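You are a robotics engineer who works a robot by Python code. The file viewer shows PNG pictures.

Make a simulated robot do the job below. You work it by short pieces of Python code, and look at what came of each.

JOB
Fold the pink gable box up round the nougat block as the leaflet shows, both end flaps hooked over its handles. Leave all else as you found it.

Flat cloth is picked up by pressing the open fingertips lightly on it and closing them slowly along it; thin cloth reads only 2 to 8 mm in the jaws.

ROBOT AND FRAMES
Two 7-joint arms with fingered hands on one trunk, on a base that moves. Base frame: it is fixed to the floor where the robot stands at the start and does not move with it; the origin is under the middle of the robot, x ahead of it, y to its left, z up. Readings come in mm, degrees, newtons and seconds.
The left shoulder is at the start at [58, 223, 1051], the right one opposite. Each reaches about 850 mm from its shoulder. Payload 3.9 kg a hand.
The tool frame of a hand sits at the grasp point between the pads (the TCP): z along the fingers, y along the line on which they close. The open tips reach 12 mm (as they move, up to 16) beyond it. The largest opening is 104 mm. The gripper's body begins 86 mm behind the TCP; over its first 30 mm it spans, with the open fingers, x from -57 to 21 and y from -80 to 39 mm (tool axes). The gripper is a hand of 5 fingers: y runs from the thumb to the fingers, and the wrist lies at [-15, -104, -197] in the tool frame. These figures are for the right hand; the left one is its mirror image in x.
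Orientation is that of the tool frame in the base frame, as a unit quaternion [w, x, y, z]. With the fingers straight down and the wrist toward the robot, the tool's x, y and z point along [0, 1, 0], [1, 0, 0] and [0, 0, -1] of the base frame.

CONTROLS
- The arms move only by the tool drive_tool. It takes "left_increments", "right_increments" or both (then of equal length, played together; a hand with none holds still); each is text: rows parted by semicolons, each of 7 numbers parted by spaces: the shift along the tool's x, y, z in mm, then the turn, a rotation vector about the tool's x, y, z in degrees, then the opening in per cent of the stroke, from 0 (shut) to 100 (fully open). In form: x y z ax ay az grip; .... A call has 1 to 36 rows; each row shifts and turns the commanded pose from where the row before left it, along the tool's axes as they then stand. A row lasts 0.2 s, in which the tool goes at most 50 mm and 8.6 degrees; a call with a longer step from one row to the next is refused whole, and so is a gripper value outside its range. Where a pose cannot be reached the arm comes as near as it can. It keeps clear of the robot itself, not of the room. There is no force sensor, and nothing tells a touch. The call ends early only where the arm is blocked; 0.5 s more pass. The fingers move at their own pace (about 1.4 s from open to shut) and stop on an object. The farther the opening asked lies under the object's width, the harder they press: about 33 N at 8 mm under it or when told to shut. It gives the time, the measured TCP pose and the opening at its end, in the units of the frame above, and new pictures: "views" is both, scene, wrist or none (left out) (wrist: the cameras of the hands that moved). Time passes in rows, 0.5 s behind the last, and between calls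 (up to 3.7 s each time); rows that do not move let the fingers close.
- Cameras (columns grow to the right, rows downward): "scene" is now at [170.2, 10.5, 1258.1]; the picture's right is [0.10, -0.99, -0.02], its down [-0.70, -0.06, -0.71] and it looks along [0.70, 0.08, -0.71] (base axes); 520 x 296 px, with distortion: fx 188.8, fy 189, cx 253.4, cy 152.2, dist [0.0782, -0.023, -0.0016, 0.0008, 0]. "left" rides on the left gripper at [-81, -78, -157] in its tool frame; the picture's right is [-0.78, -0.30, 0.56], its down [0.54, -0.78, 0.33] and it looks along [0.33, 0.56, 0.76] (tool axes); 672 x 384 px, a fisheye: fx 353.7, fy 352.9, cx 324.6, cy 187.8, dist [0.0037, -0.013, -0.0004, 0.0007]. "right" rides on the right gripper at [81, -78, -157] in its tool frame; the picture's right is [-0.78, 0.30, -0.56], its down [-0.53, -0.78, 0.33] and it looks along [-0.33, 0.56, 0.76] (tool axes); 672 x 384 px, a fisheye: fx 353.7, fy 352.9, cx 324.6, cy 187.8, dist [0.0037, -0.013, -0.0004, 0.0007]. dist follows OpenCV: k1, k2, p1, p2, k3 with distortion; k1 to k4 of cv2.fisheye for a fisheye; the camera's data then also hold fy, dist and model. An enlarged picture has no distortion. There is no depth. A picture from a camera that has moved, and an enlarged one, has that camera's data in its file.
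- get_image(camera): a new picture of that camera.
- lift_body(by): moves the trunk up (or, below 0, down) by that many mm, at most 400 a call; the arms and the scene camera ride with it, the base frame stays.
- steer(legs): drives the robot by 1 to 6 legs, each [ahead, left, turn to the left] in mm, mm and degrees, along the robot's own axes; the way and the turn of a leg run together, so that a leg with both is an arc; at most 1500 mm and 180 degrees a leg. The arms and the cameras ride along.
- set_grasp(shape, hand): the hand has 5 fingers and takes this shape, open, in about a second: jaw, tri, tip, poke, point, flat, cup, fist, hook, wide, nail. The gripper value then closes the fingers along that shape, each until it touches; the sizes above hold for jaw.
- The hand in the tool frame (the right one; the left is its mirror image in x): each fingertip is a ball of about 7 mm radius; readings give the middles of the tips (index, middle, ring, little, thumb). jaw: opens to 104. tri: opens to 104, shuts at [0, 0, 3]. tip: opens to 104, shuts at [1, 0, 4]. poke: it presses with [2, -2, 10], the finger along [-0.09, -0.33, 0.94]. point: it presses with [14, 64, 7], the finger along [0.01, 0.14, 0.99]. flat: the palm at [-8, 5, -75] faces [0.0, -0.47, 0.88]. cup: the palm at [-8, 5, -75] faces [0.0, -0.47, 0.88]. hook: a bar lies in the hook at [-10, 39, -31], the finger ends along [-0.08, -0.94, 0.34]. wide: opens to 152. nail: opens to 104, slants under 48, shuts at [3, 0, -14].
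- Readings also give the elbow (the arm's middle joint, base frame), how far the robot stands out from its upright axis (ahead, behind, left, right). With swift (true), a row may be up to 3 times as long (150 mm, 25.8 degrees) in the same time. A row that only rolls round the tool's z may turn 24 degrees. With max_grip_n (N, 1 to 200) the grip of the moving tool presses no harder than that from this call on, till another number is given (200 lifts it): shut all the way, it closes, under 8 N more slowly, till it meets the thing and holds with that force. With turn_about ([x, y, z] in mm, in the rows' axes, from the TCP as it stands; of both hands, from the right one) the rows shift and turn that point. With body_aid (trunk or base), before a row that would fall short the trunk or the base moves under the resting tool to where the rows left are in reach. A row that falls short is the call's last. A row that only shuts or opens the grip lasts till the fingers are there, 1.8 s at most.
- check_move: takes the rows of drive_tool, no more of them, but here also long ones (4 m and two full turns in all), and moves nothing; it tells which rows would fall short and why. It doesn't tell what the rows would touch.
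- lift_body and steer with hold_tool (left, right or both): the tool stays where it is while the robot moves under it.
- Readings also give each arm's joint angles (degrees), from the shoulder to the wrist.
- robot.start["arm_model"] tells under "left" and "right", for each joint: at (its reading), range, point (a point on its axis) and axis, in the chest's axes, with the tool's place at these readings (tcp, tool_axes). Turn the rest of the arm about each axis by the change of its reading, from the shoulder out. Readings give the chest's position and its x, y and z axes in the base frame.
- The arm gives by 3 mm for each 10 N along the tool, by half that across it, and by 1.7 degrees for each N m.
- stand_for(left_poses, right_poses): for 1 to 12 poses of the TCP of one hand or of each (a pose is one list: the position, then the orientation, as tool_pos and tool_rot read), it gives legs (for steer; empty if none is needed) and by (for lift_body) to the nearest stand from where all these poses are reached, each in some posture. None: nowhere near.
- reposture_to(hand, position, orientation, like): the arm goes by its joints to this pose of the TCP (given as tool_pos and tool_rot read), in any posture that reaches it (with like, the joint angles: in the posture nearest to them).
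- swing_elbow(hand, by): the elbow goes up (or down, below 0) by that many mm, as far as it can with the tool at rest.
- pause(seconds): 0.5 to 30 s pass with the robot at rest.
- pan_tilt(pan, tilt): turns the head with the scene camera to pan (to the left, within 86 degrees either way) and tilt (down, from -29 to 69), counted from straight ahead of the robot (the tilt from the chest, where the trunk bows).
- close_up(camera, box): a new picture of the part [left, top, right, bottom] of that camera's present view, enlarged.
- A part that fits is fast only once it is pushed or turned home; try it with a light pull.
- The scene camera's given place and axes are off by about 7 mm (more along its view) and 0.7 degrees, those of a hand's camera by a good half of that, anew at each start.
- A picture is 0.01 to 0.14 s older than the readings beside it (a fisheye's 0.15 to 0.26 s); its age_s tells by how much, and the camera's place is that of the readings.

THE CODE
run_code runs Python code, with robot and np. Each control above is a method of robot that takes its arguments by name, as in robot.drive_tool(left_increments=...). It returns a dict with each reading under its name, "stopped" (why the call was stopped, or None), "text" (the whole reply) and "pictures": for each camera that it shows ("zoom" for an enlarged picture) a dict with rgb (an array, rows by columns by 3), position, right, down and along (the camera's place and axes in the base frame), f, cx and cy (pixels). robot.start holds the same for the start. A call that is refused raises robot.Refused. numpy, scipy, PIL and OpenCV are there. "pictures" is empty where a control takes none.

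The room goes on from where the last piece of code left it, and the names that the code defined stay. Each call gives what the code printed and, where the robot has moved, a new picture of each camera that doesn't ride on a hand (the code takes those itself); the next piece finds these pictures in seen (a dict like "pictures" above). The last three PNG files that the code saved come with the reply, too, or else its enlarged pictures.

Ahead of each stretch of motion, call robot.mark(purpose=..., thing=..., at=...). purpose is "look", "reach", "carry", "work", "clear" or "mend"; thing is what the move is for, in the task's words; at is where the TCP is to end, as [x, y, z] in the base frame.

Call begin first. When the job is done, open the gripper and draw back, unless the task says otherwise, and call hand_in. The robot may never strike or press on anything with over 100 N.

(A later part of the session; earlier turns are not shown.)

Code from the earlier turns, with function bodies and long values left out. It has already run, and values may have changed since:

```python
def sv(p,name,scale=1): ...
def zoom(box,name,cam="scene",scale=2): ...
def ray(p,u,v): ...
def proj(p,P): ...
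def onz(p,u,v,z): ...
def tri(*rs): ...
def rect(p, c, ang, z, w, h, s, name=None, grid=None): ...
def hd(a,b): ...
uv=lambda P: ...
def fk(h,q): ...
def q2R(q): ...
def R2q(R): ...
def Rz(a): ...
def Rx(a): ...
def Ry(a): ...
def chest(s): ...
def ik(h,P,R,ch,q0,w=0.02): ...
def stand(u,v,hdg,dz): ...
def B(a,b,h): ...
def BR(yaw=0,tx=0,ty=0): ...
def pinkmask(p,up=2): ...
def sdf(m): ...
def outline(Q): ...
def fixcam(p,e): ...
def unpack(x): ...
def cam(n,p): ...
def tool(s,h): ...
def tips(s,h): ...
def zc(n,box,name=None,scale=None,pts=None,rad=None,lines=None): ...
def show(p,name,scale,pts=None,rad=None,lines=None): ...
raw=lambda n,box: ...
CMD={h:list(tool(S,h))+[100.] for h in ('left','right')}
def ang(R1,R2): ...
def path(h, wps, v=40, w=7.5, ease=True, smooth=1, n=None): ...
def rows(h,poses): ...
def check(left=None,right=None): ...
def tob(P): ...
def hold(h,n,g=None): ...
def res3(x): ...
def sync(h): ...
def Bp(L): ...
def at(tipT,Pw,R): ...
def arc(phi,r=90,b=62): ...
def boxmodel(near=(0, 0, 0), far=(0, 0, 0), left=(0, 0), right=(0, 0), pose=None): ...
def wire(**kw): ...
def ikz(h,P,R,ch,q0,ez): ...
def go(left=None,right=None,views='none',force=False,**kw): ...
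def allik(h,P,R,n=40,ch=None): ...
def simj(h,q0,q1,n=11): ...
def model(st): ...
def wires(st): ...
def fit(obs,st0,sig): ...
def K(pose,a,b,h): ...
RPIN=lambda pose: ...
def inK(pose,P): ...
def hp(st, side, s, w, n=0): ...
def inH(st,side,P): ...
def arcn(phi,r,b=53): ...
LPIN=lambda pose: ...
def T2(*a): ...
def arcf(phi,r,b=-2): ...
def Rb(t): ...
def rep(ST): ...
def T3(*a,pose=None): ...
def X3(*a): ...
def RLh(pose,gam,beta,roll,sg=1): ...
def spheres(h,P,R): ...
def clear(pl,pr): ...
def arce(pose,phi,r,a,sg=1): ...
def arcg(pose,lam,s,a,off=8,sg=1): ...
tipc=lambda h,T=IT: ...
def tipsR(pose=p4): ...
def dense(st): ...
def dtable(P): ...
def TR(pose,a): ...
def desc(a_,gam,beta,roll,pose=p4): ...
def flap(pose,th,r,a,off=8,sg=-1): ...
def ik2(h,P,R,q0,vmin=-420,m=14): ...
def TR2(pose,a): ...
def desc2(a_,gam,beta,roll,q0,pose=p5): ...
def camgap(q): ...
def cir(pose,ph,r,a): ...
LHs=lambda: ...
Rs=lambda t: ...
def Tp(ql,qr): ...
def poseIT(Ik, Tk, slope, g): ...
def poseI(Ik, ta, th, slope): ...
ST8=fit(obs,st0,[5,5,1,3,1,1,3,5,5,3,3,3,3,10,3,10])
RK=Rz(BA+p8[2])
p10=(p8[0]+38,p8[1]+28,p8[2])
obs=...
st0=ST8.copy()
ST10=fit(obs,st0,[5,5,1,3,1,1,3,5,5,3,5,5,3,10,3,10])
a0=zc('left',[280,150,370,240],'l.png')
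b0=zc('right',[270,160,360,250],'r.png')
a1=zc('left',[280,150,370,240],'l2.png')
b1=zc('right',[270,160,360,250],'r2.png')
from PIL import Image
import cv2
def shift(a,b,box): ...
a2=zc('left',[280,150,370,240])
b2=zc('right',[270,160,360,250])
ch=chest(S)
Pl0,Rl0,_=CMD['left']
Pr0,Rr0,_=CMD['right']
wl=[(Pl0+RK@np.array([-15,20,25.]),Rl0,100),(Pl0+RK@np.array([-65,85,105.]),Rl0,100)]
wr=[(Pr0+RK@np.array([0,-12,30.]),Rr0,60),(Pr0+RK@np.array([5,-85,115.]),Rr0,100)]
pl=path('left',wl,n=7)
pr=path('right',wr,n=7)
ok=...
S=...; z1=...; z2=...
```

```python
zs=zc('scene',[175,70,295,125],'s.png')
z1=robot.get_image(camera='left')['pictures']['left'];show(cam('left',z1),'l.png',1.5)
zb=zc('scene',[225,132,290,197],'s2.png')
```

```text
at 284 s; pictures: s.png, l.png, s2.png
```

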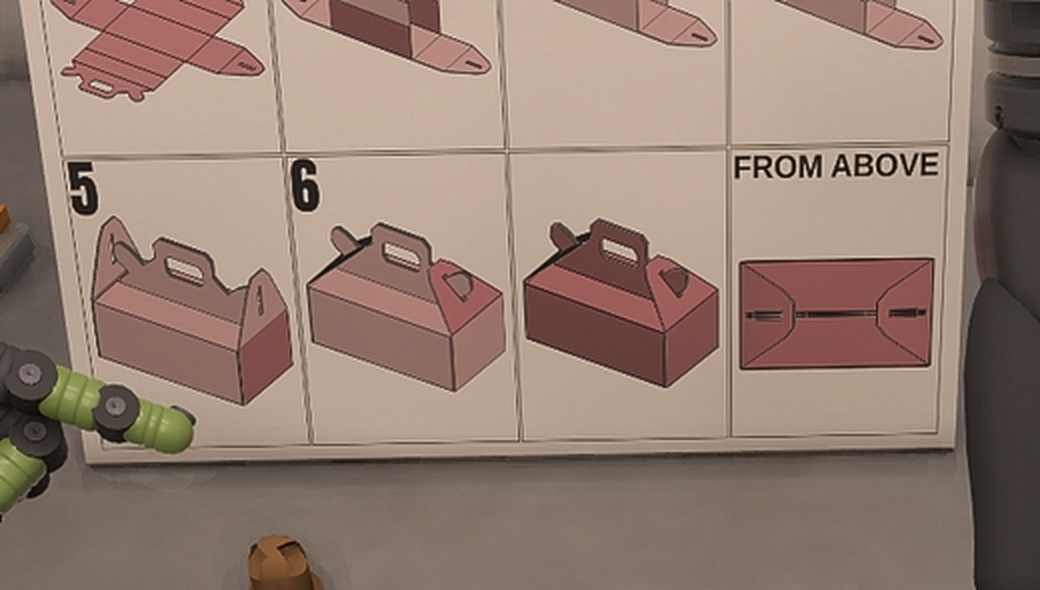

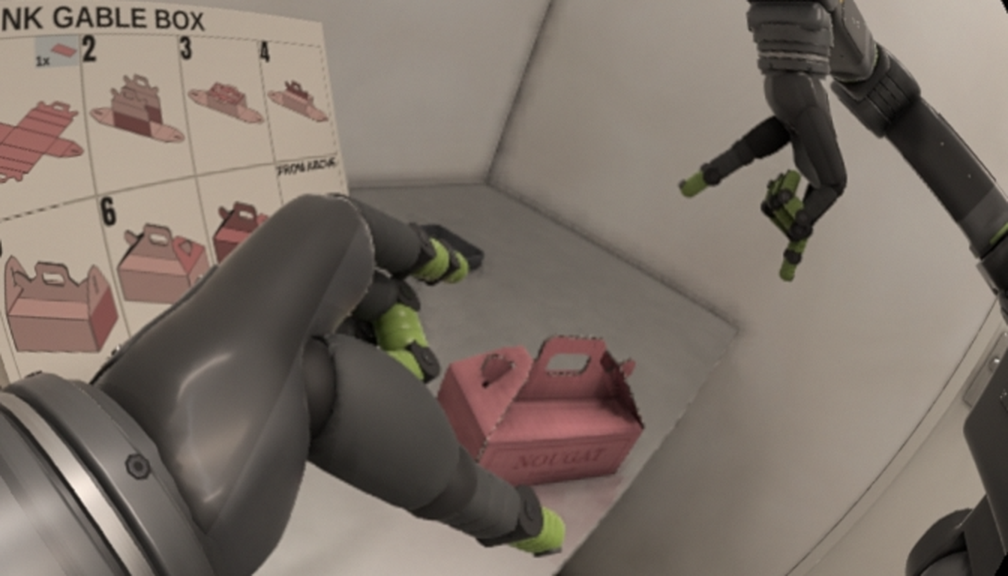

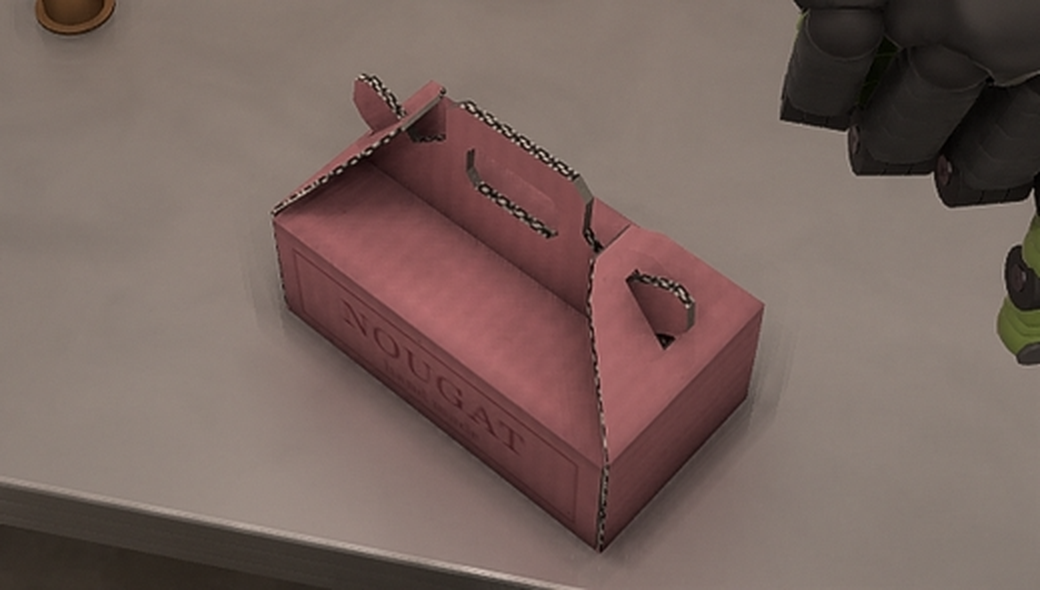

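Request:
hand_in()

```text
Handed in.
```

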